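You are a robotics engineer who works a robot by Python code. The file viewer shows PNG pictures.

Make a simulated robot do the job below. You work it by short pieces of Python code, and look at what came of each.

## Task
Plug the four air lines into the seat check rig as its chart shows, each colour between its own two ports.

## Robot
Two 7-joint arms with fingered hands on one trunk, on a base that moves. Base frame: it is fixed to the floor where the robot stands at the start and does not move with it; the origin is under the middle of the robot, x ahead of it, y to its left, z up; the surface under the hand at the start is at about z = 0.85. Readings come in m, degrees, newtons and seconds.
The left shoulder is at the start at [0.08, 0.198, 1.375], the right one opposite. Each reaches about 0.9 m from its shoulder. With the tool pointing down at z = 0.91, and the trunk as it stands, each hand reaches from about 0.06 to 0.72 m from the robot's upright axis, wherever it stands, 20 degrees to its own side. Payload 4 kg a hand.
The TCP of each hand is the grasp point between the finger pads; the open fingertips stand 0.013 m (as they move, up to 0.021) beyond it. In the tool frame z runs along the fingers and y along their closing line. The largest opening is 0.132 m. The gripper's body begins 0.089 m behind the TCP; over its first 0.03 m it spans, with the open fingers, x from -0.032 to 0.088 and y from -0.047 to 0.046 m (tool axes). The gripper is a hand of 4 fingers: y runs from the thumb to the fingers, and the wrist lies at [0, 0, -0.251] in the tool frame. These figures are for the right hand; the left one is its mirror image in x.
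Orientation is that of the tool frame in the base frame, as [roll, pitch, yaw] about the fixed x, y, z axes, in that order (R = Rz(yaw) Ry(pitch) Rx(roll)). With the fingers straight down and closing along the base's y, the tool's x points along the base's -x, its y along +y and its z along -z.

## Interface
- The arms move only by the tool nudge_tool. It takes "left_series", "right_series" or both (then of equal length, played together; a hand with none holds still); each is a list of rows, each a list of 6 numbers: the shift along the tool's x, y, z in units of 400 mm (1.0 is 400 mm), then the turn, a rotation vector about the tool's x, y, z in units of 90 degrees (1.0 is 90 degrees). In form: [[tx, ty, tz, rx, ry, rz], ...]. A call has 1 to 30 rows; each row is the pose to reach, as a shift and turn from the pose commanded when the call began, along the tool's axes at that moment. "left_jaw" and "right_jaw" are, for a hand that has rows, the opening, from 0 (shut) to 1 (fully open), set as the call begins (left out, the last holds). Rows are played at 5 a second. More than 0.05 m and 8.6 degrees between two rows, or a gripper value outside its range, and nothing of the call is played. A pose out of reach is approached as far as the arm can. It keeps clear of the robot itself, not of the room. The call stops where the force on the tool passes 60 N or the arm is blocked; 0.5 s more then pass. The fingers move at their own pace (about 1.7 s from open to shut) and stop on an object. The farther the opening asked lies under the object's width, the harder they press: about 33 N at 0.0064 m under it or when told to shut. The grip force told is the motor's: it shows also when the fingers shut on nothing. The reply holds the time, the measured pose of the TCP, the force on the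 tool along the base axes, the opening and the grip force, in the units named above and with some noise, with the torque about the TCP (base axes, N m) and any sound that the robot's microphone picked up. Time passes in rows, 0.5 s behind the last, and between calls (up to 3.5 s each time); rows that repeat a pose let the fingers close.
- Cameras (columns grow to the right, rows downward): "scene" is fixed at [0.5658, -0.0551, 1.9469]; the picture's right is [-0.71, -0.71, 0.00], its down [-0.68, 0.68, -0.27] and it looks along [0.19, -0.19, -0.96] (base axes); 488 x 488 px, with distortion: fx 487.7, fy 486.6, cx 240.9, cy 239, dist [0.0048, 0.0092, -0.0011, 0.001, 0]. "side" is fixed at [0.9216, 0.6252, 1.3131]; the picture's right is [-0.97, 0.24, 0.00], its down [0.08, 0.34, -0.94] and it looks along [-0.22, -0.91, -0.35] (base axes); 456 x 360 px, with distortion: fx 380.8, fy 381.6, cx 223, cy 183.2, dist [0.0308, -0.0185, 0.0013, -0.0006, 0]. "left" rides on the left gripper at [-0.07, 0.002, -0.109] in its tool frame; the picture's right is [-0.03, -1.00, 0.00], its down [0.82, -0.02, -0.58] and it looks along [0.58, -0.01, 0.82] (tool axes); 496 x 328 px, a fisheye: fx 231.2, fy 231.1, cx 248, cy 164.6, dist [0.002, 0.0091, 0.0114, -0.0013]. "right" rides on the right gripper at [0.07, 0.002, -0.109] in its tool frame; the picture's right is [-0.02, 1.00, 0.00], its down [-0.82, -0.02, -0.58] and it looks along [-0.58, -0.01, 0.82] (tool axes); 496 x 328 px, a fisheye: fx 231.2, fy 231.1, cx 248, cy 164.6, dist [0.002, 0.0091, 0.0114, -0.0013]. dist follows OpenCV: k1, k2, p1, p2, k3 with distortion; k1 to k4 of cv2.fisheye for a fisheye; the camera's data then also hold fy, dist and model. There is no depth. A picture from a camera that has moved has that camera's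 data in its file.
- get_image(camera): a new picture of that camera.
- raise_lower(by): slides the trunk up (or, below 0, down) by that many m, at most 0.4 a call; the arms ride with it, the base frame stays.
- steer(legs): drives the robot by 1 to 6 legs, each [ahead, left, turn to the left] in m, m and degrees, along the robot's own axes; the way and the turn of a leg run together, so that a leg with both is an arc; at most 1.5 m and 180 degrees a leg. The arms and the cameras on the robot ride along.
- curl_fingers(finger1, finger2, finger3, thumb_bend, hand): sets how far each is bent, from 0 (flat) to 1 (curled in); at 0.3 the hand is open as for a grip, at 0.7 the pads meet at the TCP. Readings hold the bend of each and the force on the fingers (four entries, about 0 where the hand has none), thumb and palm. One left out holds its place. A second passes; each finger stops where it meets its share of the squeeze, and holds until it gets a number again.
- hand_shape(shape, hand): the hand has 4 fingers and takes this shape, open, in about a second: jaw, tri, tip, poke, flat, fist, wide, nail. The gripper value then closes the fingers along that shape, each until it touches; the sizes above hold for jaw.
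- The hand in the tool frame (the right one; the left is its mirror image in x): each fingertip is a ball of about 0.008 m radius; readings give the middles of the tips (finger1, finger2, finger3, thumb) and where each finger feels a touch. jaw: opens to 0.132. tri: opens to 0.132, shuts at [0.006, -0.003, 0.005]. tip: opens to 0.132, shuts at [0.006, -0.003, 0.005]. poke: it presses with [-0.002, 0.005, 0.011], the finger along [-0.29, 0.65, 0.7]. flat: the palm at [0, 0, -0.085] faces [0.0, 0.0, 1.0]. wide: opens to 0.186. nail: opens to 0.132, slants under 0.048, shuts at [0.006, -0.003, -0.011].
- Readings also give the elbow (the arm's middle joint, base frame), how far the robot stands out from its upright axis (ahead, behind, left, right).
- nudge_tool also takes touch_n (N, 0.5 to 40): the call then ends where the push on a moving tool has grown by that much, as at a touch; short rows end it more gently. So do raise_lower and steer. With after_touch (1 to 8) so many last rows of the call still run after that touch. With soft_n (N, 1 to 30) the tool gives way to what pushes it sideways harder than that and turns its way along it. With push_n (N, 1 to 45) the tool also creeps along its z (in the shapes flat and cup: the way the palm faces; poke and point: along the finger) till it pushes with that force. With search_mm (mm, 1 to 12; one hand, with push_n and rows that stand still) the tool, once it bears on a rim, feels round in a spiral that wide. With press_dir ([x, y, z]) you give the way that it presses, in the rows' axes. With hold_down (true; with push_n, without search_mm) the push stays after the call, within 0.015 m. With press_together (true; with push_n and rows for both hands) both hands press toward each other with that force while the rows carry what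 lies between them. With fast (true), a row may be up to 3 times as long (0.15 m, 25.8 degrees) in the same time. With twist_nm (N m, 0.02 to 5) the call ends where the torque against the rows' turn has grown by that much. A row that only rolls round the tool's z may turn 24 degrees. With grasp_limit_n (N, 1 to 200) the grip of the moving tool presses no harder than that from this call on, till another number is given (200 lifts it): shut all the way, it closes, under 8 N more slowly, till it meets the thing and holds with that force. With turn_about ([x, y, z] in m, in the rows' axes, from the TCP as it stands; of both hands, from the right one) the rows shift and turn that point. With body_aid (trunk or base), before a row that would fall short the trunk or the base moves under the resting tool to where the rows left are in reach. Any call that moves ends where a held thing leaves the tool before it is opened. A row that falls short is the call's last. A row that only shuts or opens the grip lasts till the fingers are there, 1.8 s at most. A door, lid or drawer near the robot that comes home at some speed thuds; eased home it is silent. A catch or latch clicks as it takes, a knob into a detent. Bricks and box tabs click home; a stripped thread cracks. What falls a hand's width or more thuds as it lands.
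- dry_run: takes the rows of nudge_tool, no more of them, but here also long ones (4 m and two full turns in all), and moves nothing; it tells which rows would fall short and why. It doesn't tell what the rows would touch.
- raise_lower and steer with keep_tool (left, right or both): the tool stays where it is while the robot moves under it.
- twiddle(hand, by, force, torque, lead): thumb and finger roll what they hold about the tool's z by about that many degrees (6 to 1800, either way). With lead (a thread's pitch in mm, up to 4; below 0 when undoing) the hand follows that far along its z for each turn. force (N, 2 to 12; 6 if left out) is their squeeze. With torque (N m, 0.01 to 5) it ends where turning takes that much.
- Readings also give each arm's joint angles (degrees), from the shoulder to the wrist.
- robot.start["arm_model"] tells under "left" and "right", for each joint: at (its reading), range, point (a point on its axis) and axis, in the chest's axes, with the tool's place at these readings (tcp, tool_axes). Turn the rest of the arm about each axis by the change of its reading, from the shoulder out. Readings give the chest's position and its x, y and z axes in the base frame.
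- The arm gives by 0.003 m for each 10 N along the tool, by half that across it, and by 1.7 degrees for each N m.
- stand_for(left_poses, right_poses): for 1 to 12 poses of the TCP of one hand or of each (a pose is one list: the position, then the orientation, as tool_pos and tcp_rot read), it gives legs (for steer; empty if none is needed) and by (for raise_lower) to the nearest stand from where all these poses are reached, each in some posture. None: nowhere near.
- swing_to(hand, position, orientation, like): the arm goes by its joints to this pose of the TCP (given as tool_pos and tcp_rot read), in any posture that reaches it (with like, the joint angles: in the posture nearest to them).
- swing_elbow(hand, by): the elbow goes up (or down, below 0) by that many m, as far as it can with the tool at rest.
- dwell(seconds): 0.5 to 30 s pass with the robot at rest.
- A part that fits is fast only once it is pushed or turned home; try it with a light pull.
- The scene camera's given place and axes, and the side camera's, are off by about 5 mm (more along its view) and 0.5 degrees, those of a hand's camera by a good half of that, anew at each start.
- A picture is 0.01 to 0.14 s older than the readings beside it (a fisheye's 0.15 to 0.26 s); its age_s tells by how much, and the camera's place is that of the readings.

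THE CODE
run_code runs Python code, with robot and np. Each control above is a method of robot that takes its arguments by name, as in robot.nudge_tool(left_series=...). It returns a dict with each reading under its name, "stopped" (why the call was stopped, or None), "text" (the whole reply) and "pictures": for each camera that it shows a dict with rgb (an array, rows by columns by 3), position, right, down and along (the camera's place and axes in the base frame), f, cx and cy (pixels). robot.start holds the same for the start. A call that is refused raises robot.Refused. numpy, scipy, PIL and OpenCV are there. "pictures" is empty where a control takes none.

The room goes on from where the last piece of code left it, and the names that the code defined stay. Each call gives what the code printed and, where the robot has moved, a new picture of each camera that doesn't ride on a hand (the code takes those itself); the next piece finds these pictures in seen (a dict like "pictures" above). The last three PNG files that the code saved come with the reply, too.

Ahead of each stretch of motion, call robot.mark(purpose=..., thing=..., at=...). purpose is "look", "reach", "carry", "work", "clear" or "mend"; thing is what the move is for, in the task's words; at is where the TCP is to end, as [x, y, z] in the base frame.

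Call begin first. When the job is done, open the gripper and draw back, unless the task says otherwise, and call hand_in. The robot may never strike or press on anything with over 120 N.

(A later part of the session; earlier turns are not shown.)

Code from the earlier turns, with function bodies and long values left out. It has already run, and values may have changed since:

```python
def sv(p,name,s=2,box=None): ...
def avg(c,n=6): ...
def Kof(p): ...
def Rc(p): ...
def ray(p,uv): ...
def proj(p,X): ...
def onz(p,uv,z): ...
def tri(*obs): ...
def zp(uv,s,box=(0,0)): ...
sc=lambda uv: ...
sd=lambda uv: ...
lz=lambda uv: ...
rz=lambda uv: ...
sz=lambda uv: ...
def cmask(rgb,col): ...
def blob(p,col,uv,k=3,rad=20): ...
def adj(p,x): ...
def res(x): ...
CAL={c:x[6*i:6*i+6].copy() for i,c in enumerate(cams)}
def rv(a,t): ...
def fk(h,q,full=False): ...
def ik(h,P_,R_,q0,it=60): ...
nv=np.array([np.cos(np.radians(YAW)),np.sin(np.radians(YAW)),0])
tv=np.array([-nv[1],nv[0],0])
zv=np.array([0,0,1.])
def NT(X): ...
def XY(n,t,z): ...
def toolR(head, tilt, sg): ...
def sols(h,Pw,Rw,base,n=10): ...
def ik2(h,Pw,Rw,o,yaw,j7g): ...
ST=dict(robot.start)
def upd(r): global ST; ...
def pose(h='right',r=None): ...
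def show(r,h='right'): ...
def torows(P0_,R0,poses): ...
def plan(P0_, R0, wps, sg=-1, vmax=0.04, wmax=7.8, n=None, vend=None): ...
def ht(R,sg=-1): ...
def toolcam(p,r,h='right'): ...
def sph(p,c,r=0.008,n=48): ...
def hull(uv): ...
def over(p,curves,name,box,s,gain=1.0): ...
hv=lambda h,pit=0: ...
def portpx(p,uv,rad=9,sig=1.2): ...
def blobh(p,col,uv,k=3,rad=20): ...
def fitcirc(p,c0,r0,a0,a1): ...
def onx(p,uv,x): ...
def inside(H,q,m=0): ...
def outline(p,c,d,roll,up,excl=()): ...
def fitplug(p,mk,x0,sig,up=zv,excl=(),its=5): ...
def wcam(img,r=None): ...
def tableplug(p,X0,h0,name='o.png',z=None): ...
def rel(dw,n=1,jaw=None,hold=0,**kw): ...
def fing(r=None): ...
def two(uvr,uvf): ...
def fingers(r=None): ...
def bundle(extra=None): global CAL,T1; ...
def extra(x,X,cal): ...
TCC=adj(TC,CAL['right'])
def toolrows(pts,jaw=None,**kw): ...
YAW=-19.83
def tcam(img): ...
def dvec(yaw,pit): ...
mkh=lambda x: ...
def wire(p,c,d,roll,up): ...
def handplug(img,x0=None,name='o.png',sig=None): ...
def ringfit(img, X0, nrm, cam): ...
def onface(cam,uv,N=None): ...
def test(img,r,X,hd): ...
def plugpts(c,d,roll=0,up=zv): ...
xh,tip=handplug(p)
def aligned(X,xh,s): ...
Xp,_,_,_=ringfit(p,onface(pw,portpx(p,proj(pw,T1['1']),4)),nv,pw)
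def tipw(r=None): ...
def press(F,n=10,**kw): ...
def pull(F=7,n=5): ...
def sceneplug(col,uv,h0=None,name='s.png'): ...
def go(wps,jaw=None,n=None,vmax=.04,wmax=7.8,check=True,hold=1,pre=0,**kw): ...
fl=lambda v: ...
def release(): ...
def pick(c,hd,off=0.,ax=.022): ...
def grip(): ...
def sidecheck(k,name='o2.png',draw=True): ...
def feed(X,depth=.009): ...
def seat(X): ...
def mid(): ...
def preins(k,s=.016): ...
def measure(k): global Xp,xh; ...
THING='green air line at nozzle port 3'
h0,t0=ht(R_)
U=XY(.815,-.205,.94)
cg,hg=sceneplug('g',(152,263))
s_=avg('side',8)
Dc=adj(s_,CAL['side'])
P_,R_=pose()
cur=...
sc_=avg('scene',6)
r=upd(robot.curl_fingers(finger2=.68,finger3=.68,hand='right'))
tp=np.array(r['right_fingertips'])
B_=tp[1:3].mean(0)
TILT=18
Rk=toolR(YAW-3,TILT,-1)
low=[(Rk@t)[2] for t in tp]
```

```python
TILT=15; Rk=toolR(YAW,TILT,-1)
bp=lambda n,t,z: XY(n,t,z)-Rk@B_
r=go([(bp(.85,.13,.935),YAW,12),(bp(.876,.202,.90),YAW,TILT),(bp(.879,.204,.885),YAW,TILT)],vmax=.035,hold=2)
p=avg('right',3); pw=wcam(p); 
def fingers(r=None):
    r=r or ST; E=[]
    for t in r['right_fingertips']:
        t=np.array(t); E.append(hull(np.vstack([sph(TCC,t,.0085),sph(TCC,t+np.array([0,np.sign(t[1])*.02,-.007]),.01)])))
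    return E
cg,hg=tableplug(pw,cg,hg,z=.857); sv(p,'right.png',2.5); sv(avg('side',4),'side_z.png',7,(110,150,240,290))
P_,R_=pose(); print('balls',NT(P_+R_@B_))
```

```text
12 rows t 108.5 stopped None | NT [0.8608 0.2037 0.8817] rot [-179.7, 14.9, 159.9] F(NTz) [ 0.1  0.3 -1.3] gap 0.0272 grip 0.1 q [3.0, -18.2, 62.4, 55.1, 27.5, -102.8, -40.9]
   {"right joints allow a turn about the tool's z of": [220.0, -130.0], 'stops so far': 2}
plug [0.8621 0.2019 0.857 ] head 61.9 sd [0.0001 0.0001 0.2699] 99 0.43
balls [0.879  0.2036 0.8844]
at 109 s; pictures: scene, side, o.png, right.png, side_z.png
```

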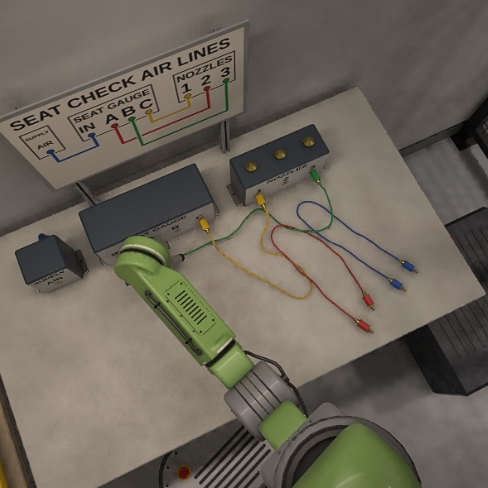

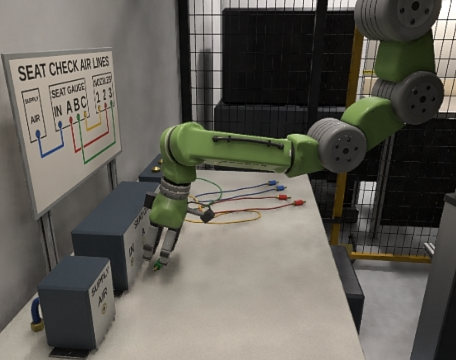

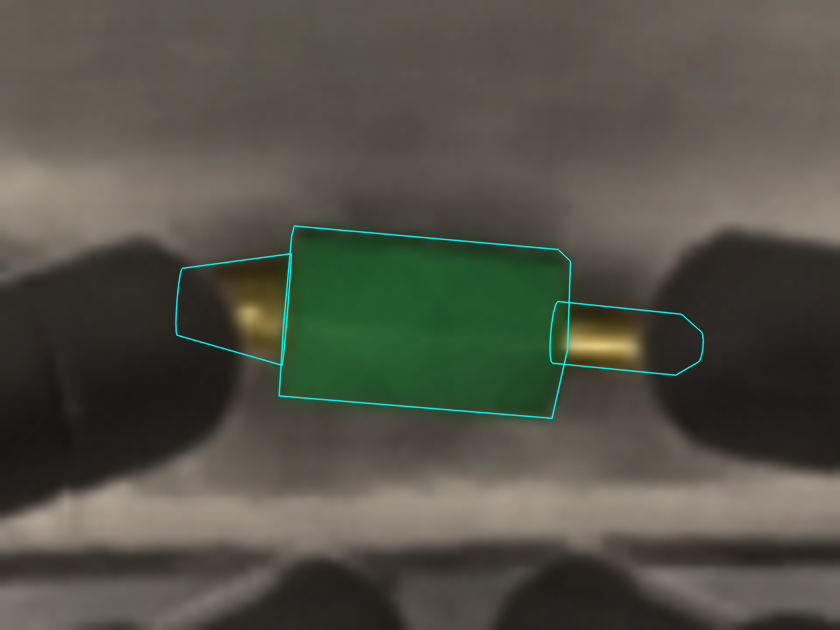

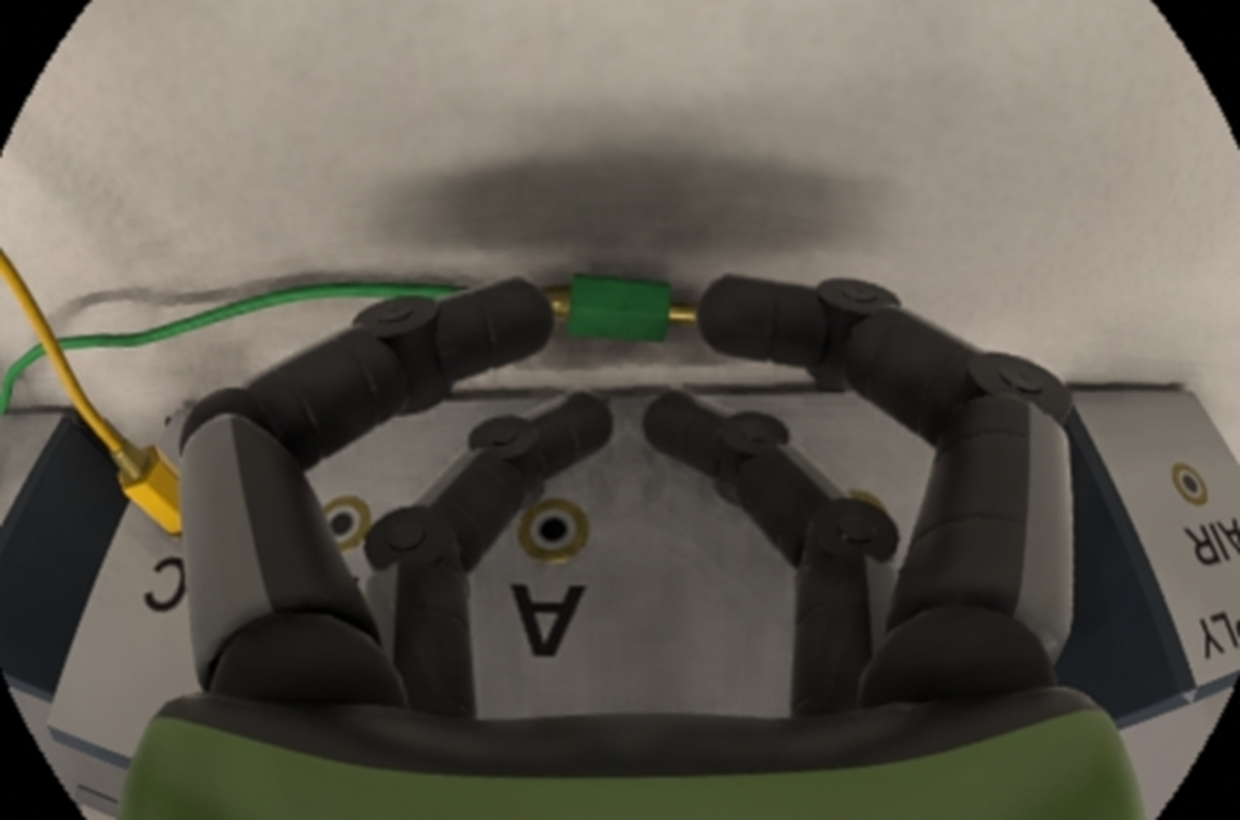

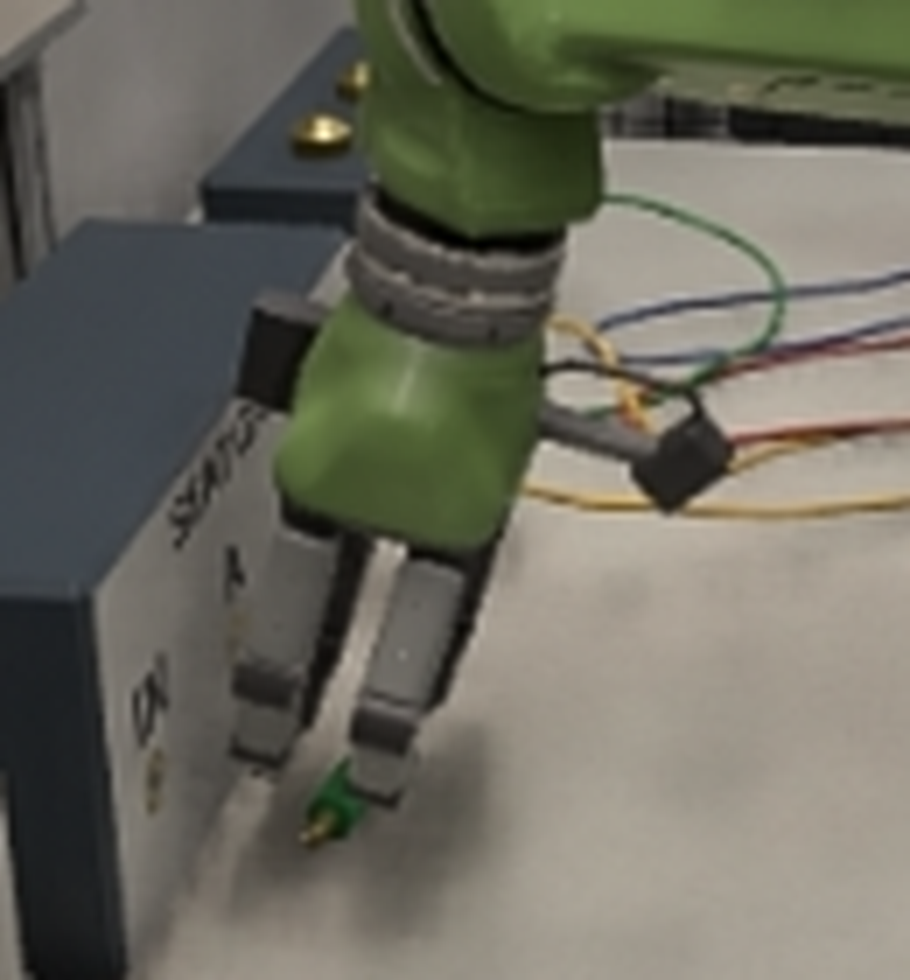

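```python
robot.mark(purpose='mend',thing='green air line, second plug: draw it away from the gauge box',at=fl(bp(.795,.195,.863)))
r=go([(bp(.8815,.2015,.875),YAW,TILT),(bp(.8815,.2015,.863),YAW,TILT)],vmax=.008,hold=0,touch_n=5); P_,R_=pose(); print('balls',NT(P_+R_@B_))
if not r['stopped'] or (P_+R_@B_)[2]<.866:
    r=go([(bp(.84,.199,.863),YAW,TILT),(bp(.797,.193,.863),YAW,TILT)],vmax=.014,hold=0)
    r=go([(bp(.800,.193,.875),YAW,TILT-2),(bp(.795,.186,.905),YAW+12,TILT-7)],vmax=.025,hold=1)
p=avg('right',3); sv(p,'right.png',2.5)
```

```text
6 rows t 110.3 stopped None | NT [0.8623 0.2031 0.8601] rot [180.0, 15.1, 160.3] F(NTz) [ 0.8 -0.5  1.7] gap 0.0272 grip 0.9 q [3.6, -16.9, 59.3, 54.1, 26.1, -98.5, -43.7]
   {"right joints allow a turn about the tool's z of": [220.0, -130.0], 'stops so far': 2}
balls [0.8805 0.2031 0.8628]
9 rows t 112.6 stopped None | NT [0.7808 0.1927 0.8602] rot [180.0, 15.1, 160.3] F(NTz) [1.  0.2 1.4] gap 0.0272 grip 1.0 q [1.2, -37.5, 65.6, 69.2, 26.1, -99.8, -40.8]
   {"right joints allow a turn about the tool's z of": [210.0, -130.0], 'stops so far': 2}
6 rows t 113.3 stopped stopped in row 2 (right hand): the held thing left the tool; the commanded pose is now the measured one | NT [0.7794 0.1924 0.861 ] rot [180.0, 15.0, 160.3] F(NTz) [0.2 0.7 1.1] gap 0.0273 grip 0.6 q [1.1, -37.6, 65.7, 69.2, 26.1, -99.9, -40.6]
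   {"right joints allow a turn about the tool's z of": [210.0, -130.0], 'stops so far': 2, 'stopped in row 2 (right hand)': 'the held thing left the tool; the commanded pose is now the measured one'}
at 113 s; pictures: scene, side, right.png
```

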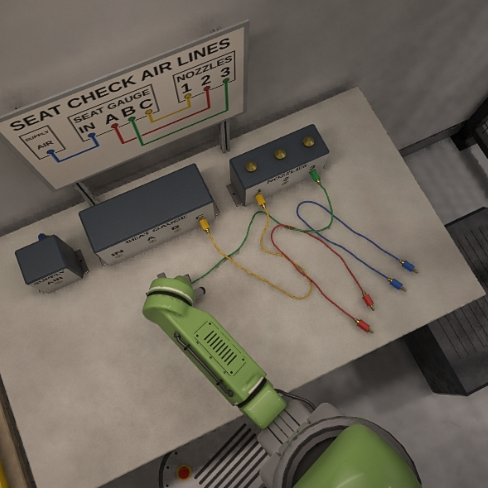

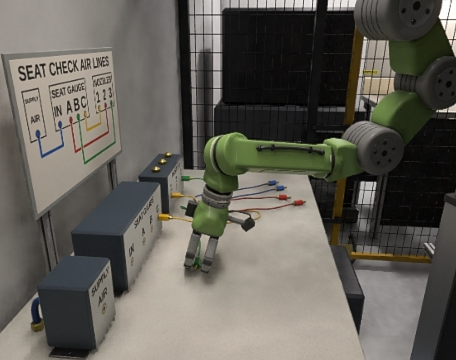

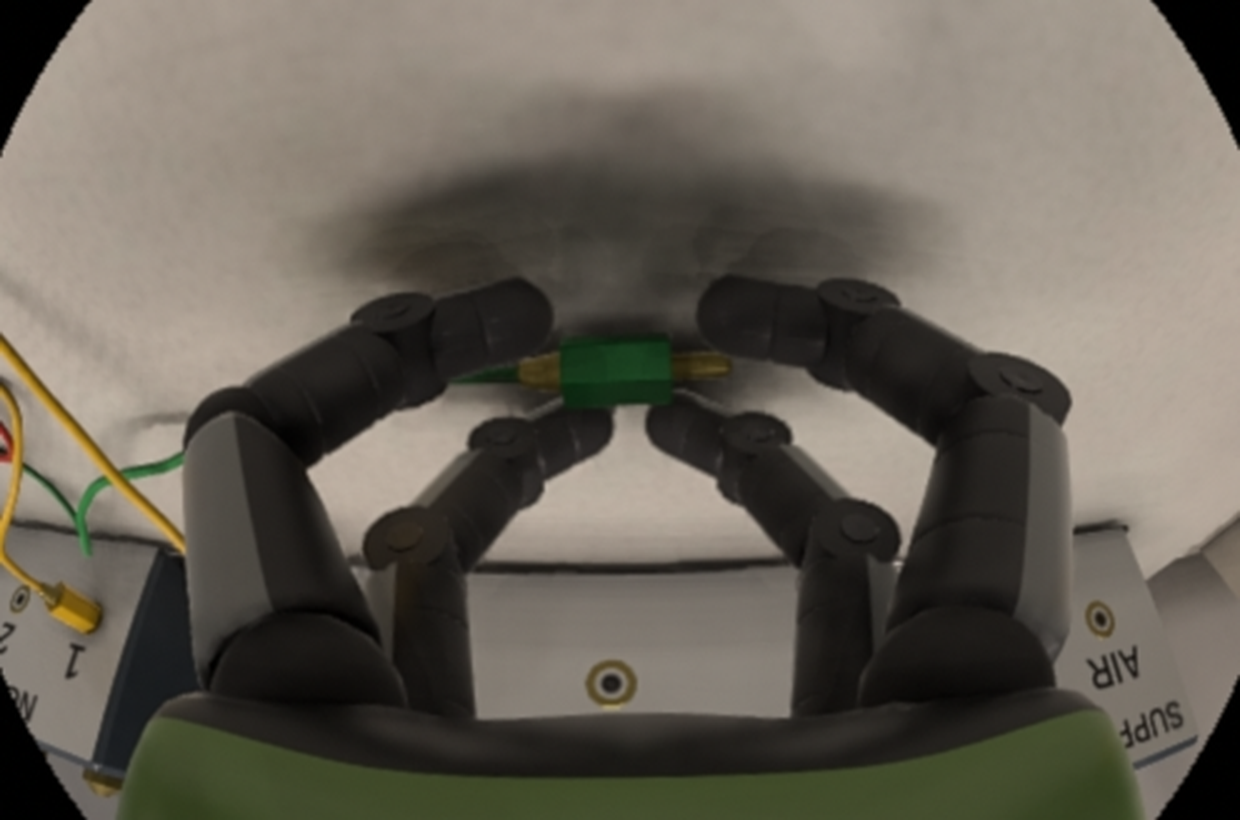

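```python
p=avg('right',3); pw=wcam(p)
c,hd=tableplug(pw,onz(pw,zp((616,371),2.5),.857),72,z=.857)
THING='green air line, second plug'
G=c-.022*hv(hd); G[2]=.884
robot.mark(purpose='reach',thing=THING,at=fl(G))
P_,R_=pose()
r=go([(P_+.014*zv+.002*nv,YAW,TILT-1),(P_+.04*zv,YAW+8,TILT-6)],vmax=.025,hold=0)
r=go([(G+.018*zv,hd-15,0),(G,hd,0)],jaw=.026,hold=2); fing()
p=avg('right',3); c,hd=tableplug(wcam(p),c,hd,z=.857); sv(p,'right.png',2)
```

```text
plug [0.7818 0.1901 0.857 ] head 73.0 sd [0.0001 0.0001 0.3293] 65 0.49
5 rows t 114.2 stopped stopped in row 2 (right hand): the held thing left the tool; the commanded pose is now the measured one | NT [0.7794 0.1914 0.8626] rot [180.0, 15.0, 160.3] F(NTz) [ 0.8 -0.4  0.1] gap 0.0272 grip 0.1 q [1.2, -37.7, 66.1, 69.3, 26.4, -100.4, -40.5]
   {"right joints allow a turn about the tool's z of": [210.0, -130.0], 'stops so far': 2, 'stopped in row 2 (right hand)': 'the held thing left the tool; the commanded pose is now the measured one'}
17 rows t 117.7 stopped None | NT [0.7815 0.1688 0.8845] rot [179.9, 0.1, -106.8] F(NTz) [0.2 0.3 0.3] gap 0.0245 grip 0.0 q [7.9, -22.8, 62.3, 63.3, 46.6, -129.1, -124.6]
   {"right joints allow a turn about the tool's z of": [300.0, -50.0], 'stops so far': 2}
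{'torque': [0.02, -0.05, -0.02], 'finger_gap': 0.0245, 'bend': [0.67, 0.67, 0.68, 0.52], 'finger forces': [0.0, 0.0, 0.0, 0.0, 0.0, 0.1], 'fingertips': [[0.0177, 0.0211, -0.0105], [-0.0184, 0.0215, -0.0108], [-0.0179, -0.0217, -0.0112], [0.019, -0.021, -0.0103]], 'touch': [None, [-0.0141, 0.01, 0.0139], [-0.0136, -0.0105, 0.0142], None]}
plug [0.7797 0.1893 0.857 ] head 72.5 sd [0.     0.0001 0.1724] 100 0.22
at 118 s; pictures: scene, side, o.png, right.png
```

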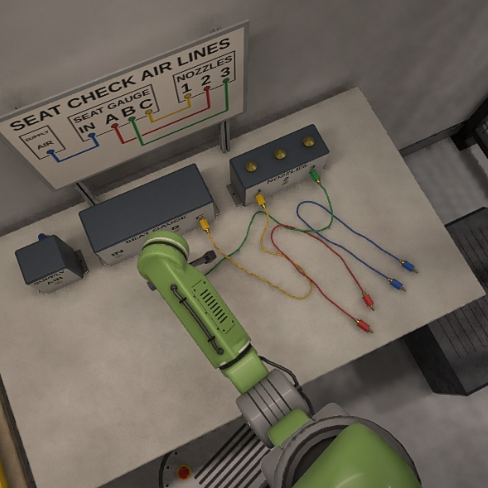

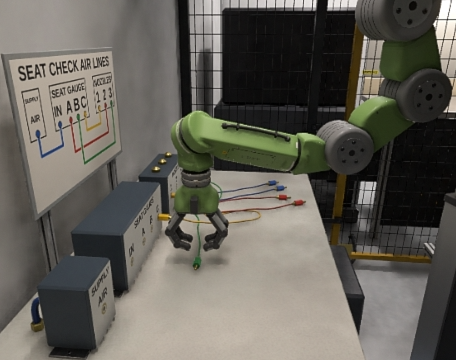

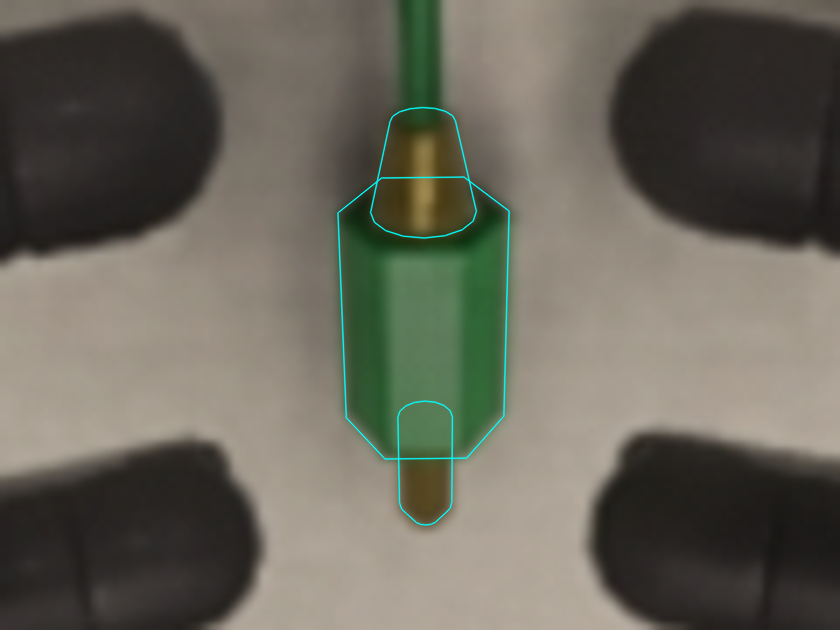

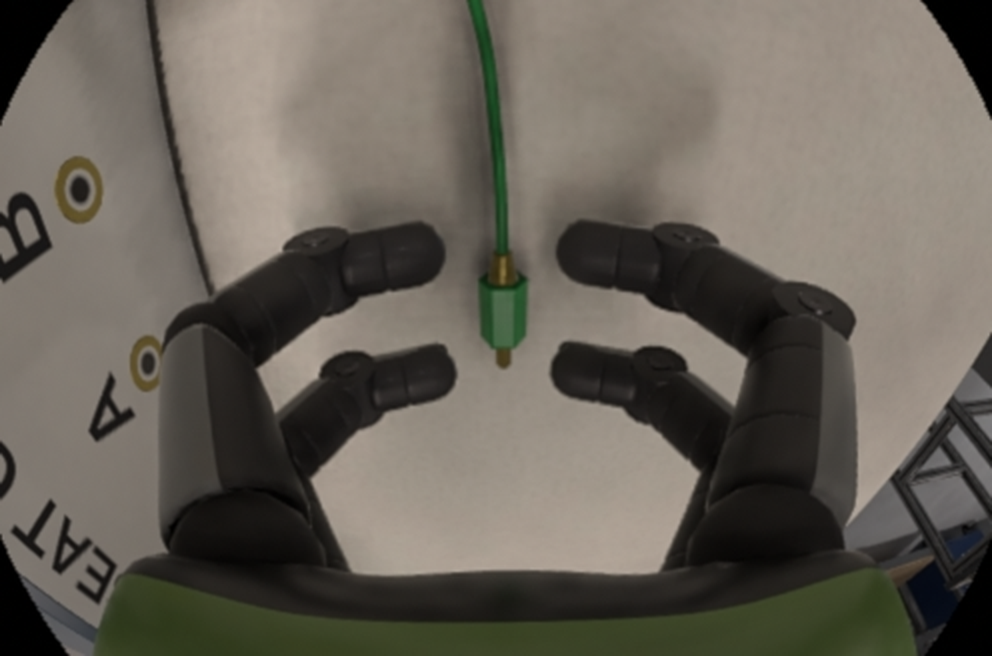

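```python
r=pick(c,hd)
assert r['right_tool_pos'][2]<.8488
p=grip()
ff=ST['right_finger forces']; assert min(ff[1:3])>18
P_,R_=pose(); h0=ht(R_)[0]; E=preins('B')
robot.mark(purpose='carry',thing='green air line to gauge port B',at=fl(E))
r=go([(P_+.022*zv,h0-2,0),(XY(.775,.15,.895),30,0),(E-.03*nv+.004*zv+.006*tv,-15,0),(E,YAW,0)],vmax=.025,hold=2); fing()
if not r['stopped']: p=measure('B')
```

```text
5 rows t 119.1 stopped None | NT [0.7818 0.1675 0.8483] rot [180.0, -0.1, -107.7] F(NTz) [-0.1  0.3 -0.1] gap 0.0245 grip 0.0 q [7.8, -21.0, 56.2, 63.0, 41.6, -121.5, -128.3]
   {"right joints allow a turn about the tool's z of": [310.0, -50.0], 'stops so far': 2}
t 119.9 stopped None | NT [0.7825 0.1667 0.8464] rot [-179.7, -0.1, -107.7] F(NTz) [ 0.2 -0.7  3.6] gap 0.0247 grip 0.1 q [7.8, -20.7, 55.8, 62.9, 41.3, -120.9, -128.6]
   {"right joints allow a turn about the tool's z of": [310.0, -50.0], 'stops so far': 2}
{'torque': [-0.01, -0.01, 0.01], 'finger_gap': 0.0247, 'bend': [0.68, 0.68, 0.68, 0.52], 'finger forces': [0.5, 0.8, 1.3, 0.0, 1.5, 0.0], 'fingertips': [[0.0177, 0.0211, -0.0105], [-0.0184, 0.0215, -0.0108], [-0.0179, -0.0217, -0.0112], [0.0178, -0.0206, -0.011]], 'touch': [[0.0171, 0.0174, -0.0024], [-0.0191, 0.0181, -0.003], [-0.0188, -0.017, -0.0027], [0.0157, -0.0179, -0.0033]]}
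t 121.2 stopped None | NT [0.7825 0.1668 0.8464] rot [-179.8, -0.2, -107.7] F(NTz) [-0.   0.4  3.8] gap 0.0082 grip 0.0 q [7.8, -20.7, 55.9, 62.9, 41.3, -121.0, -128.5]
   {"right joints allow a turn about the tool's z of": [310.0, -50.0], 'stops so far': 2}
{'torque': [-0.06, 0.01, 0.03], 'finger_gap': 0.0082, 'bend': [0.75, 0.71, 0.71, 0.6], 'finger forces': [2.1, 0.3, 0.5, 0.0, 1.6, 0.0], 'fingertips': [[0.0178, 0.0068, -0.0106], [-0.0182, 0.0154, -0.0103], [-0.0182, -0.0155, -0.0108], [0.0185, -0.0096, -0.0112]], 'touch': [[0.0177, 0.0066, -0.0029], [-0.0195, 0.0107, -0.009], [-0.0176, -0.0094, -0.0089], [0.0183, -0.0089, -0.0032]]}
t 122.2 stopped None | NT [0.7794 0.1677 0.8472] rot [-179.9, -0.2, -107.9] F(NTz) [-0.  -0.5 -0.5] gap 0.0048 grip 32.6 q [7.8, -20.9, 55.9, 63.0, 41.3, -121.1, -128.5]
   {"right joints allow a turn about the tool's z of": [310.0, -50.0], 'stops so far': 2}
{'torque': [-0.01, -0.01, -0.01], 'finger_gap': 0.0048, 'bend': [0.77, 0.73, 0.74, 0.87], 'finger forces': [0.1, 25.3, 26.0, 0.0, 0.0, 0.0], 'fingertips': [[0.0184, 0.0039, -0.0132], [-0.0176, 0.0132, -0.0129], [-0.019, -0.0127, -0.0145], [0.0189, -0.0057, -0.0137]], 'touch': [None, [-0.019, 0.0094, -0.0123], [-0.0167, -0.0076, -0.013], None]}
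18 rows t 125.9 stopped None | NT [0.8383 0.1263 0.8828] rot [179.7, -0.2, 160.3] F(NTz) [-0.1 -0.   0.5] gap 0.002 grip 33.4 q [15.2, -14.1, 68.8, 42.2, 41.1, -119.8, -44.6]
   {"right joints allow a turn about the tool's z of": [220.0, -140.0], 'stops so far': 2}
{'torque': [0.0, 0.04, 0.0], 'finger_gap': 0.002, 'bend': [0.77, 0.73, 0.75, 0.87], 'finger forces': [0.1, 28.5, 28.5, 0.0, 0.0, 0.0], 'fingertips': [[0.0185, 0.0031, -0.0123], [-0.0171, 0.0131, -0.0116], [-0.0182, -0.0108, -0.0143], [0.0172, -0.0045, -0.0134]], 'touch': [None, [-0.0184, 0.0087, -0.0123], [-0.0175, -0.0059, -0.0141], None]}
in hand [-0.0196  0.0016 -0.0116  0.5893  1.9817 27.1969] 72 0.38 touch mid [-0.018   0.0014 -0.0132]
port B [0.8985 0.1258 0.8962] by ring size [0.8976 0.1258 0.8968] R 0.00903 48 0.1 tip [0.8832 0.1283 0.8951]
at 131 s; pictures: scene, side, o.png, right.png, o2.png
```

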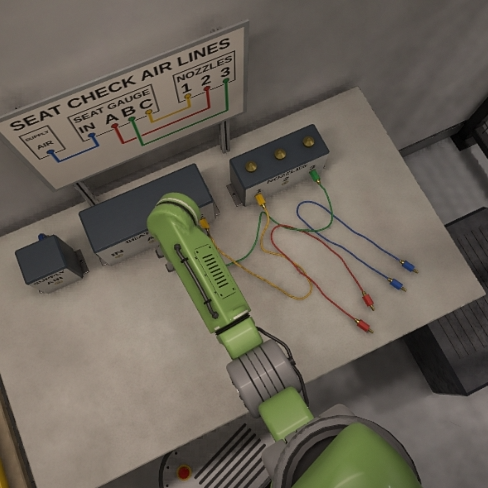

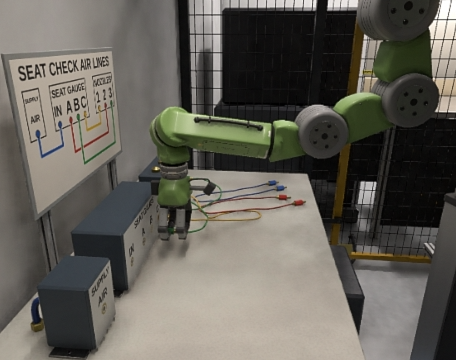

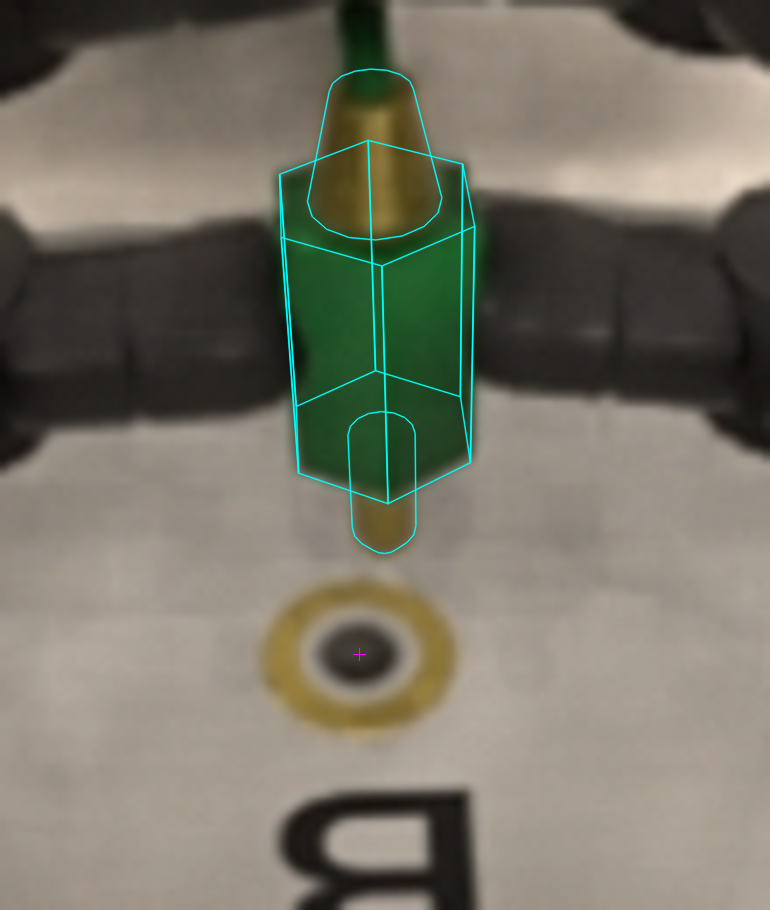

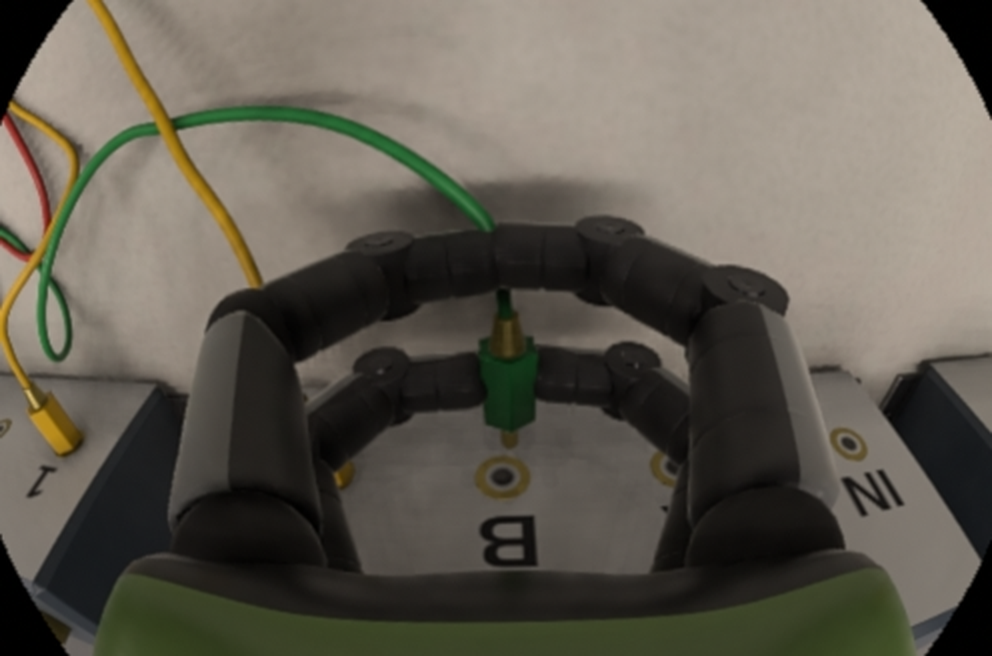

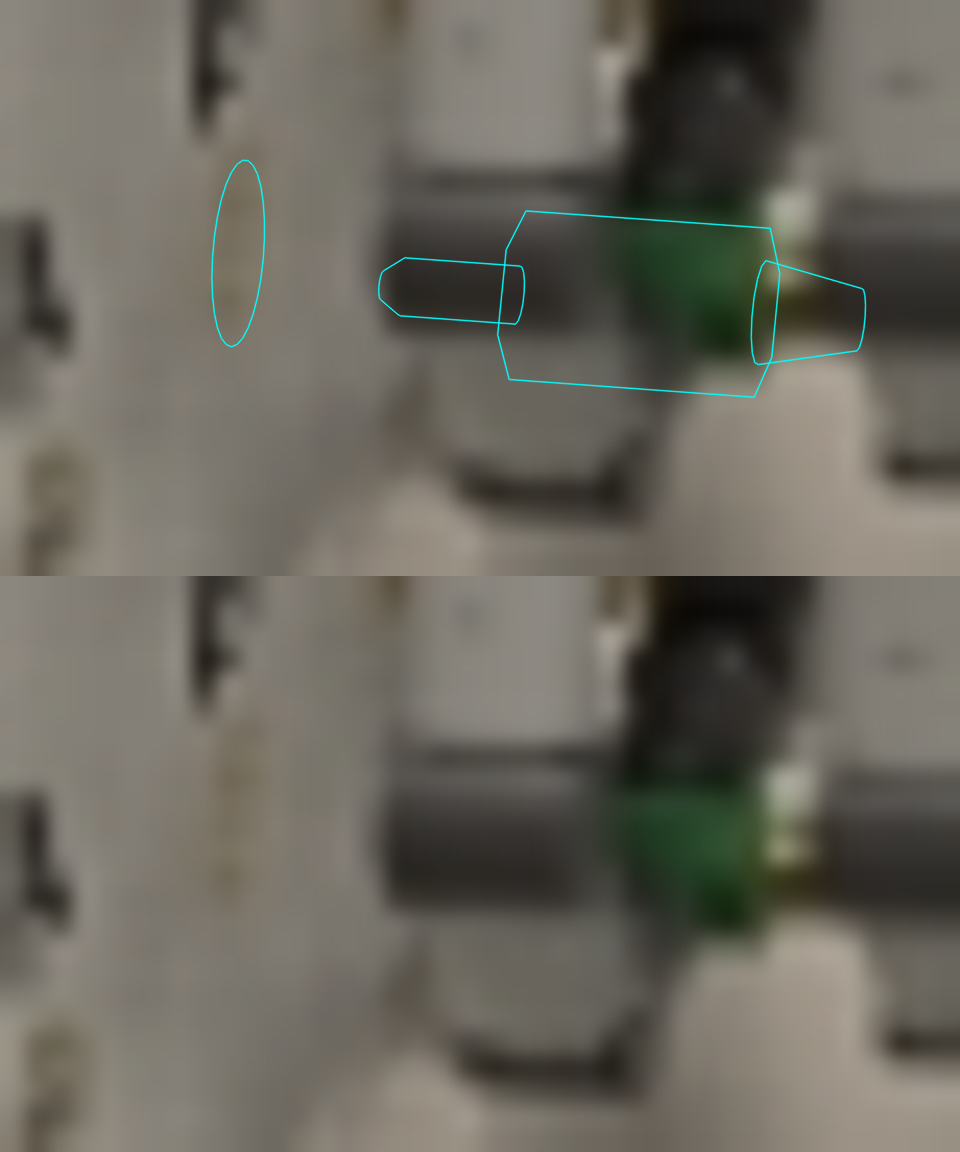

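```python
THING='green air line into gauge port B'
xh[4]=.3; xh[2]-=.001
X=Xp
d=feed(X)
if d>.0025: ok=seat(X)
else: p=avg('right',3); over(p,[],'o2.png',(195,145,315,285),7,2.)
```

```text
t 133.7 stopped stopped in row 10 (right hand): the force on the tool changed by as much as was asked; the commanded pose now lies on the row's line, as far along as the tool got | NT [0.8596 0.1243 0.8841] rot [179.7, -0.1, 160.0] F(NTz) [2.5 1.2 0. ] gap 0.002 grip 32.7 q [15.7, -7.9, 65.7, 38.6, 40.5, -118.7, -45.4]
   {"right joints allow a turn about the tool's z of": [220.0, -130.0], 'stops so far': 2, 'stopped in row 10 (right hand)': "the force on the tool changed by as much as was asked; the commanded pose now lies on the row's line, as far along as the tool got"}
tip [0.9046 0.126  0.8967] depth 0.0065
t 135.8 stopped None | NT [0.8687 0.1224 0.8839] rot [-179.7, 0.1, 159.7] F(NTz) [-20.6   1.9   3.7] gap 0.002 grip 32.5 q [15.6, -4.2, 63.1, 36.6, 39.3, -117.5, -45.9]
   {"right joints allow a turn about the tool's z of": [220.0, -130.0], 'heard': 'snap', 'stops so far': 2}
tip [0.9136 0.124  0.8967]
snap True depth 0.0155
{'torque': [-0.11, -0.3, 0.05], 'finger_gap': 0.002, 'bend': [0.77, 0.73, 0.75, 0.87], 'finger forces': [0.0, 29.7, 28.5, 0.0, 0.1, 0.1], 'fingertips': [[0.0185, 0.0031, -0.0123], [-0.0171, 0.0131, -0.0116], [-0.0182, -0.0108, -0.0143], [0.0172, -0.0045, -0.0134]], 'touch': [None, [-0.018, 0.0092, -0.0118], [-0.0185, -0.0066, -0.015], None]}
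t 137.2 stopped None | NT [0.8654 0.1235 0.8864] rot [180.0, 0.1, 159.3] F(NTz) [ 9.6  1.8 -1. ] gap 0.002 grip 33.4 q [15.6, -7.0, 65.5, 37.9, 40.2, -118.6, -45.0]
   {"right joints allow a turn about the tool's z of": [220.0, -130.0], 'stops so far': 2}
tip [0.9104 0.1247 0.8992]
depth after pull 0.0123
at 137 s; pictures: scene, side, o2.png
```

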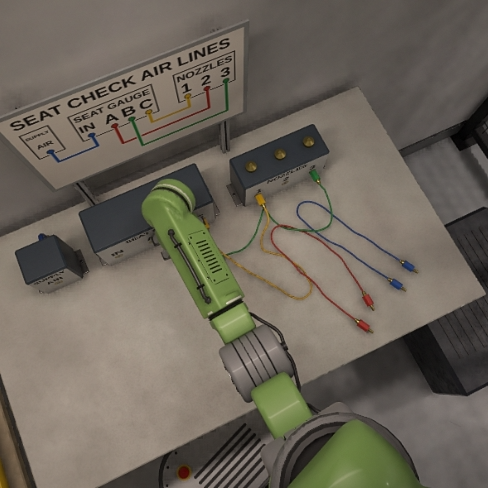

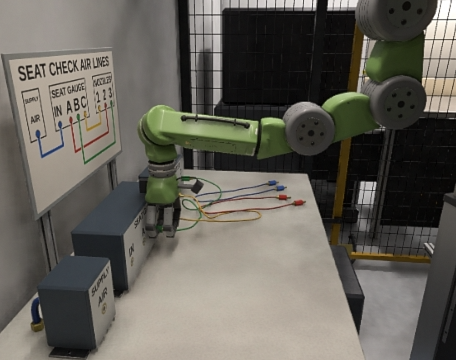

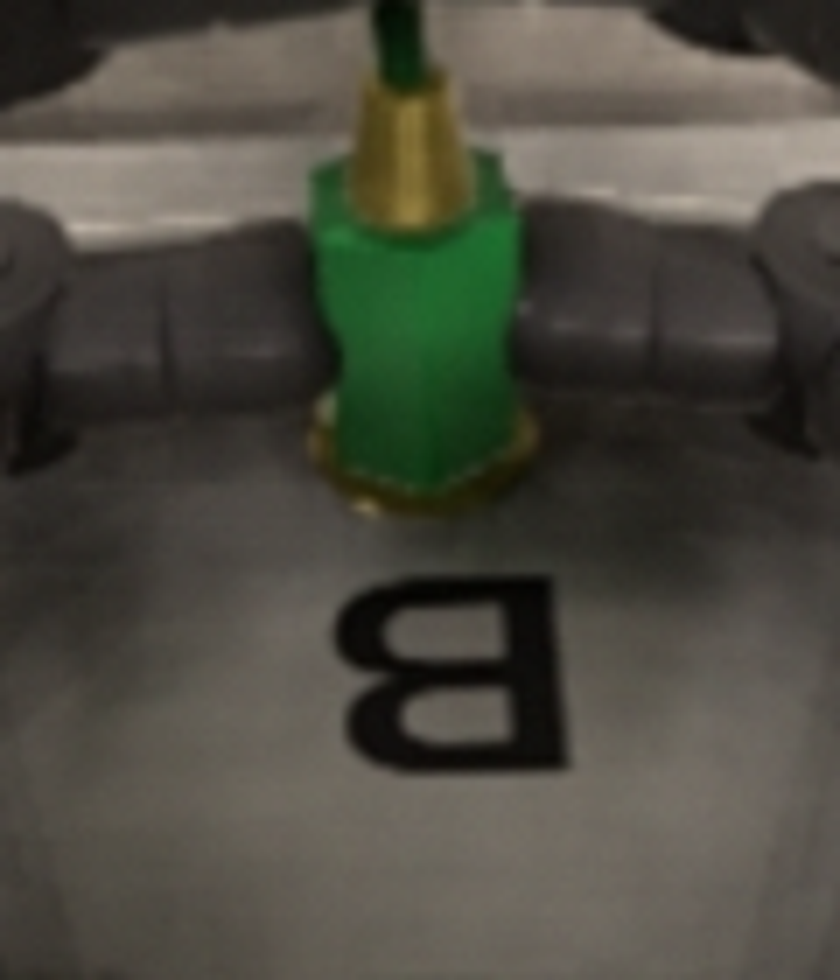

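```python
c,hd=sceneplug('r',(368,301)); hd=hd-360 if hd>0 else hd
def release(g=.023):
    P_,R_=pose(); robot.mark(purpose='clear',thing=THING,at=fl(P_))
    r=toolrows([(0,0,0)]*2,jaw=g); fing(); assert r['right_finger_gap']>.019; return r
THING='green air line at gauge port B'
r=release()
P_,R_=pose(); h0,t0=ht(R_)
G=c-.022*hv(hd); G[2]=.884
THING='red air line, first plug'
robot.mark(purpose='reach',thing=THING,at=fl(G))
r=go([(P_+.03*zv-.006*nv,h0,t0),(XY(.80,.04,.945),-55,0),(XY(.70,-.12,.935),-135,0),(G+.02*zv-.008*hv(hd),hd+10,0),(G,hd,0)],vmax=.04,wmax=8.3)
if not r['stopped']:
    p=avg('right',3); c,hd=tableplug(wcam(p),c,hd,z=.857); sv(p,'right.png',2)
```

```text
scene plug [ 0.5788 -0.1976  0.857 ] head 162
t 140.0 stopped None | NT [0.8654 0.1232 0.8868] rot [-179.9, -0.1, 159.5] F(NTz) [-0.7 -0.   0. ] gap 0.0233 grip 0.1 q [15.6, -6.6, 65.1, 37.7, 40.0, -118.5, -45.1]
   {"right joints allow a turn about the tool's z of": [220.0, -130.0], 'stops so far': 2}
{'torque': [0.0, 0.0, 0.02], 'finger_gap': 0.0233, 'bend': [0.68, 0.68, 0.68, 0.53], 'finger forces': [0.0, 0.1, 0.0, 0.0, 0.0, 0.0], 'fingertips': [[0.0176, 0.0201, -0.011], [-0.0179, 0.02, -0.011], [-0.0177, -0.0194, -0.0106], [0.0179, -0.0202, -0.0109]], 'touch': [None, [-0.0193, 0.0088, -0.0125], [-0.0171, -0.0052, -0.0139], None]}
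26 rows t 145.4 stopped None | NT [ 0.5963 -0.1982  0.8852] rot [-179.7, 0.2, -17.6] F(NTz) [-0.1 -0.1 -0.8] gap 0.0233 grip 0.1 q [77.5, -43.8, 93.8, 42.3, 37.2, -113.1, 67.2]
   {"right joints allow a turn about the tool's z of": [100.0, -260.0], 'stops so far': 2}
plug [ 0.5791 -0.1983  0.857 ] head -198.5 sd [0.0001 0.     0.2377] 95 0.34
at 145 s; pictures: scene, side, s.png, o.png, right.png
```

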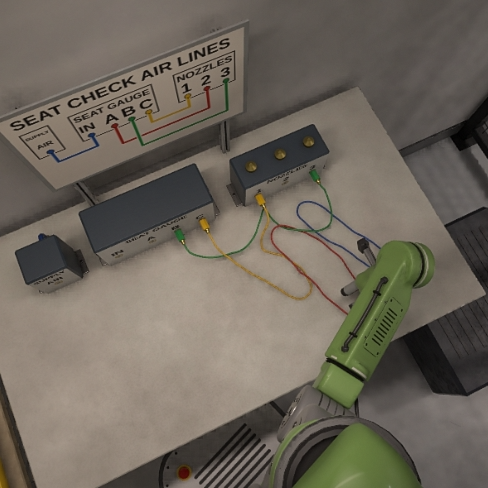

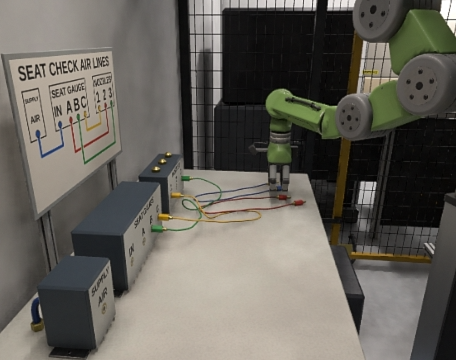

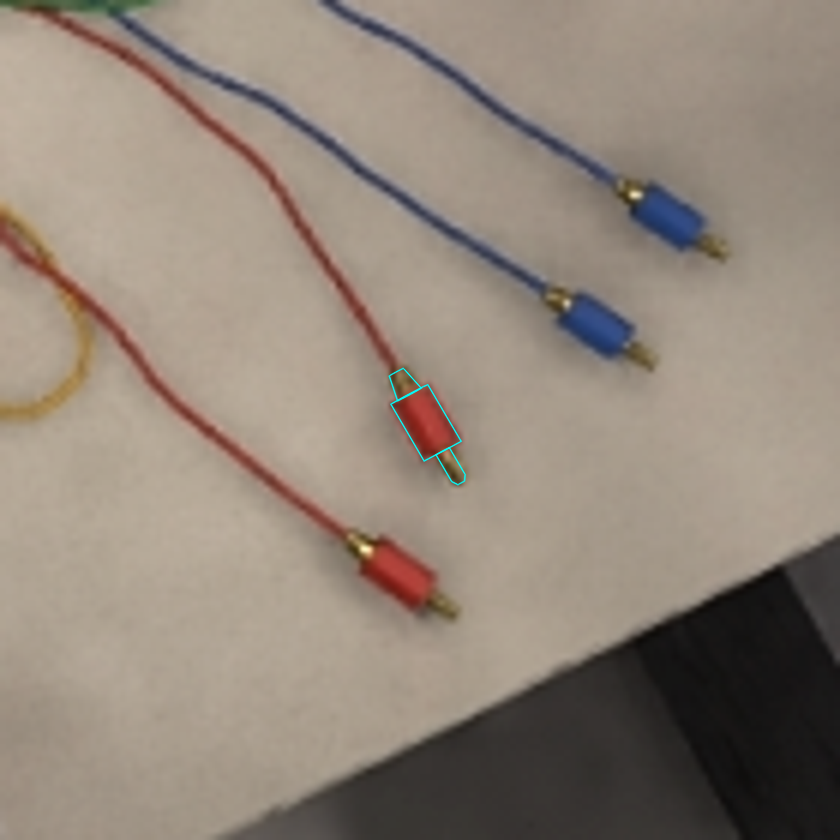

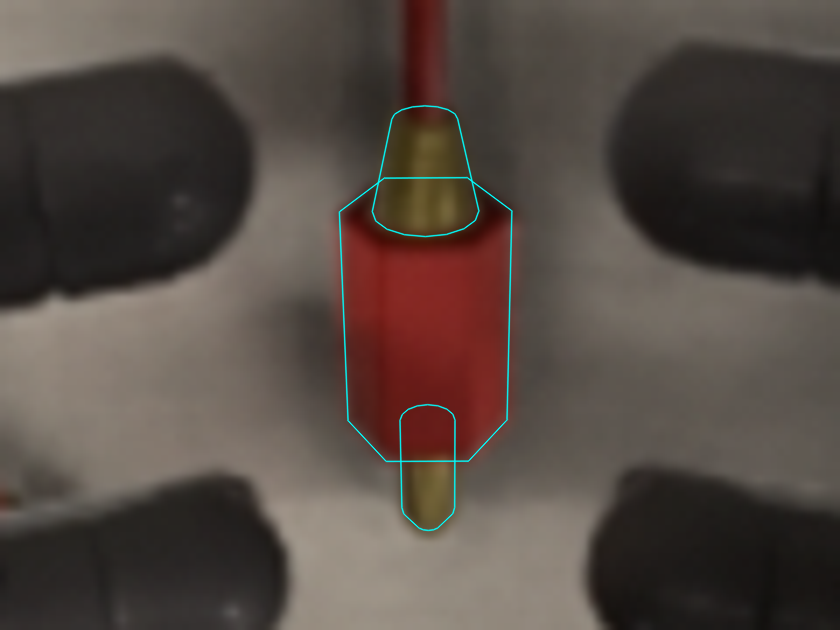

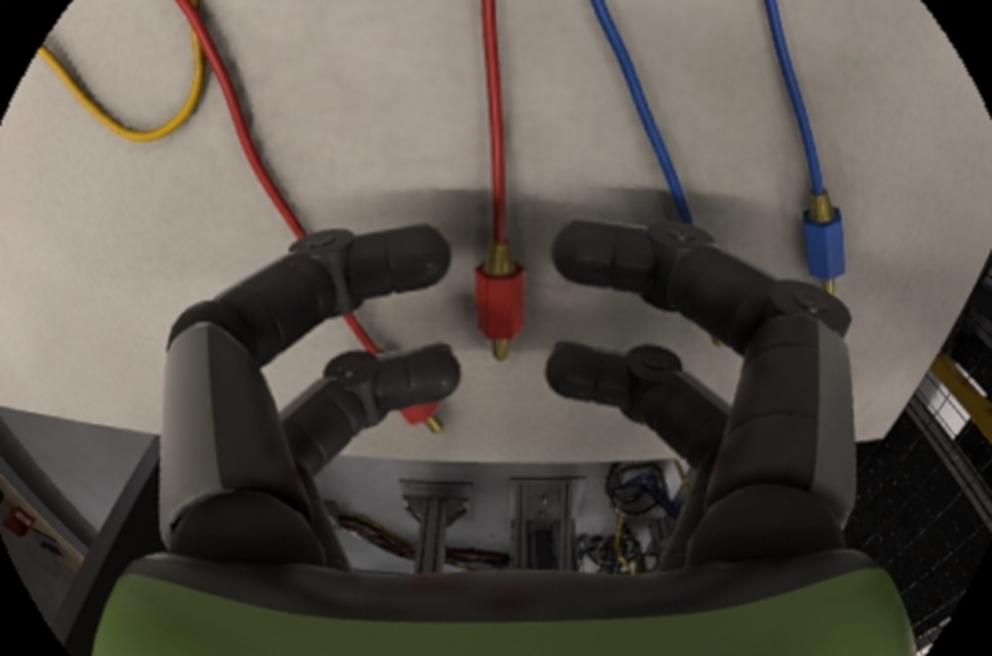

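```python
r=pick(c,hd,ax=.023)
assert r['right_tool_pos'][2]<.8488
p=grip()
ff=ST['right_finger forces']; assert min(ff[1:3])>18
P_,R_=pose(); h0=hd; E=preins('2')
robot.mark(purpose='carry',thing='red air line to nozzle port 2',at=fl(E))
r=go([(P_+.024*zv,h0+3,0),(XY(.66,-.175,.915),-130,0),(XY(.75,-.15,.915),-50,0),(E-.025*nv+.008*zv,-23,0),(E,YAW,0)],vmax=.03,wmax=8.4,hold=1); fing()
if not r['stopped']: p=measure('2')
```

```text
5 rows t 146.7 stopped None | NT [ 0.602  -0.1967  0.848 ] rot [179.5, -0.1, -18.8] F(NTz) [-0.3  0.1 -0.6] gap 0.0233 grip 0.1 q [76.6, -40.8, 86.8, 42.9, 34.2, -107.4, 66.4]
   {"right joints allow a turn about the tool's z of": [100.0, -250.0], 'stops so far': 2}
t 147.6 stopped None | NT [ 0.6023 -0.1968  0.8475] rot [179.5, -0.2, -18.8] F(NTz) [ 1.  -0.6  2.8] gap 0.0237 grip 0.1 q [76.6, -40.7, 86.6, 42.9, 34.1, -107.2, 66.3]
   {"right joints allow a turn about the tool's z of": [100.0, -250.0], 'stops so far': 2}
{'torque': [0.02, 0.01, -0.01], 'finger_gap': 0.0237, 'bend': [0.68, 0.69, 0.69, 0.53], 'finger forces': [0.3, 0.9, 0.8, 0.1, 0.5, 0.0], 'fingertips': [[0.0176, 0.0201, -0.011], [-0.018, 0.019, -0.0106], [-0.0175, -0.0189, -0.0111], [0.0176, -0.0185, -0.011]], 'touch': [None, [-0.0198, 0.0161, -0.0027], [-0.0189, -0.0184, -0.0033], [0.0178, -0.0192, -0.0034]]}
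t 148.9 stopped None | NT [ 0.6022 -0.197   0.8479] rot [179.5, -0.2, -18.7] F(NTz) [-0.   0.1  2.9] gap 0.0069 grip 0.0 q [76.6, -40.8, 86.7, 43.0, 34.1, -107.1, 66.3]
   {"right joints allow a turn about the tool's z of": [100.0, -250.0], 'stops so far': 2}
{'torque': [-0.03, -0.07, -0.05], 'finger_gap': 0.0069, 'bend': [0.75, 0.71, 0.71, 0.6], 'finger forces': [2.9, 0.1, 0.1, 0.0, 1.3, 0.1], 'fingertips': [[0.0179, 0.0056, -0.0098], [-0.0178, 0.0161, -0.0111], [-0.0175, -0.0163, -0.0114], [0.0189, -0.0102, -0.0096]], 'touch': [[0.0186, 0.007, -0.0021], None, None, [0.0186, -0.0099, -0.0032]]}
t 150.1 stopped None | NT [ 0.6031 -0.1978  0.8464] rot [179.7, -0.2, -18.8] F(NTz) [-0.6  0.3  0.2] gap 0.005 grip 33.2 q [76.7, -40.6, 86.6, 42.9, 34.1, -107.1, 66.2]
   {"right joints allow a turn about the tool's z of": [100.0, -250.0], 'stops so far': 2}
{'torque': [0.0, 0.01, -0.01], 'finger_gap': 0.005, 'bend': [0.77, 0.75, 0.72, 0.86], 'finger forces': [0.0, 25.8, 26.1, 0.0, 0.1, 0.0], 'fingertips': [[0.0177, 0.0038, -0.0121], [-0.0175, 0.0122, -0.0146], [-0.0183, -0.0142, -0.0112], [0.0188, -0.0085, -0.0117]], 'touch': [None, [-0.0206, 0.0061, -0.0119], [-0.0184, -0.0103, -0.0115], None]}
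26 rows t 156.2 stopped None | NT [ 0.8366 -0.1434  0.8851] rot [-179.9, -0.1, 160.3] F(NTz) [-0.3 -0.  -0.1] gap 0.0031 grip 33.0 q [48.9, 3.5, 55.8, 37.6, 40.5, -119.6, -78.5]
   {"right joints allow a turn about the tool's z of": [260.0, -100.0], 'stops so far': 2}
{'torque': [0.01, 0.03, 0.04], 'finger_gap': 0.0031, 'bend': [0.78, 0.74, 0.73, 0.87], 'finger forces': [0.0, 27.0, 26.9, 0.1, 0.1, 0.1], 'fingertips': [[0.0177, 0.0022, -0.0125], [-0.0175, 0.0122, -0.0146], [-0.0183, -0.0142, -0.0112], [0.018, -0.0058, -0.0128]], 'touch': [None, [-0.019, 0.0066, -0.0114], [-0.0173, -0.0089, -0.0114], None]}
in hand [-0.0232 -0.001  -0.0106  0.3588  0.847  21.8706] 71 0.26 touch mid [-0.0181 -0.0011 -0.0114]
port 2 [ 0.8985 -0.144   0.8968] by ring size [ 0.8992 -0.144   0.8963] R 0.00892 45 0.09 tip [ 0.8852 -0.1441  0.896 ]
at 156 s; pictures: scene, side, o.png, right.png, o2.png
```

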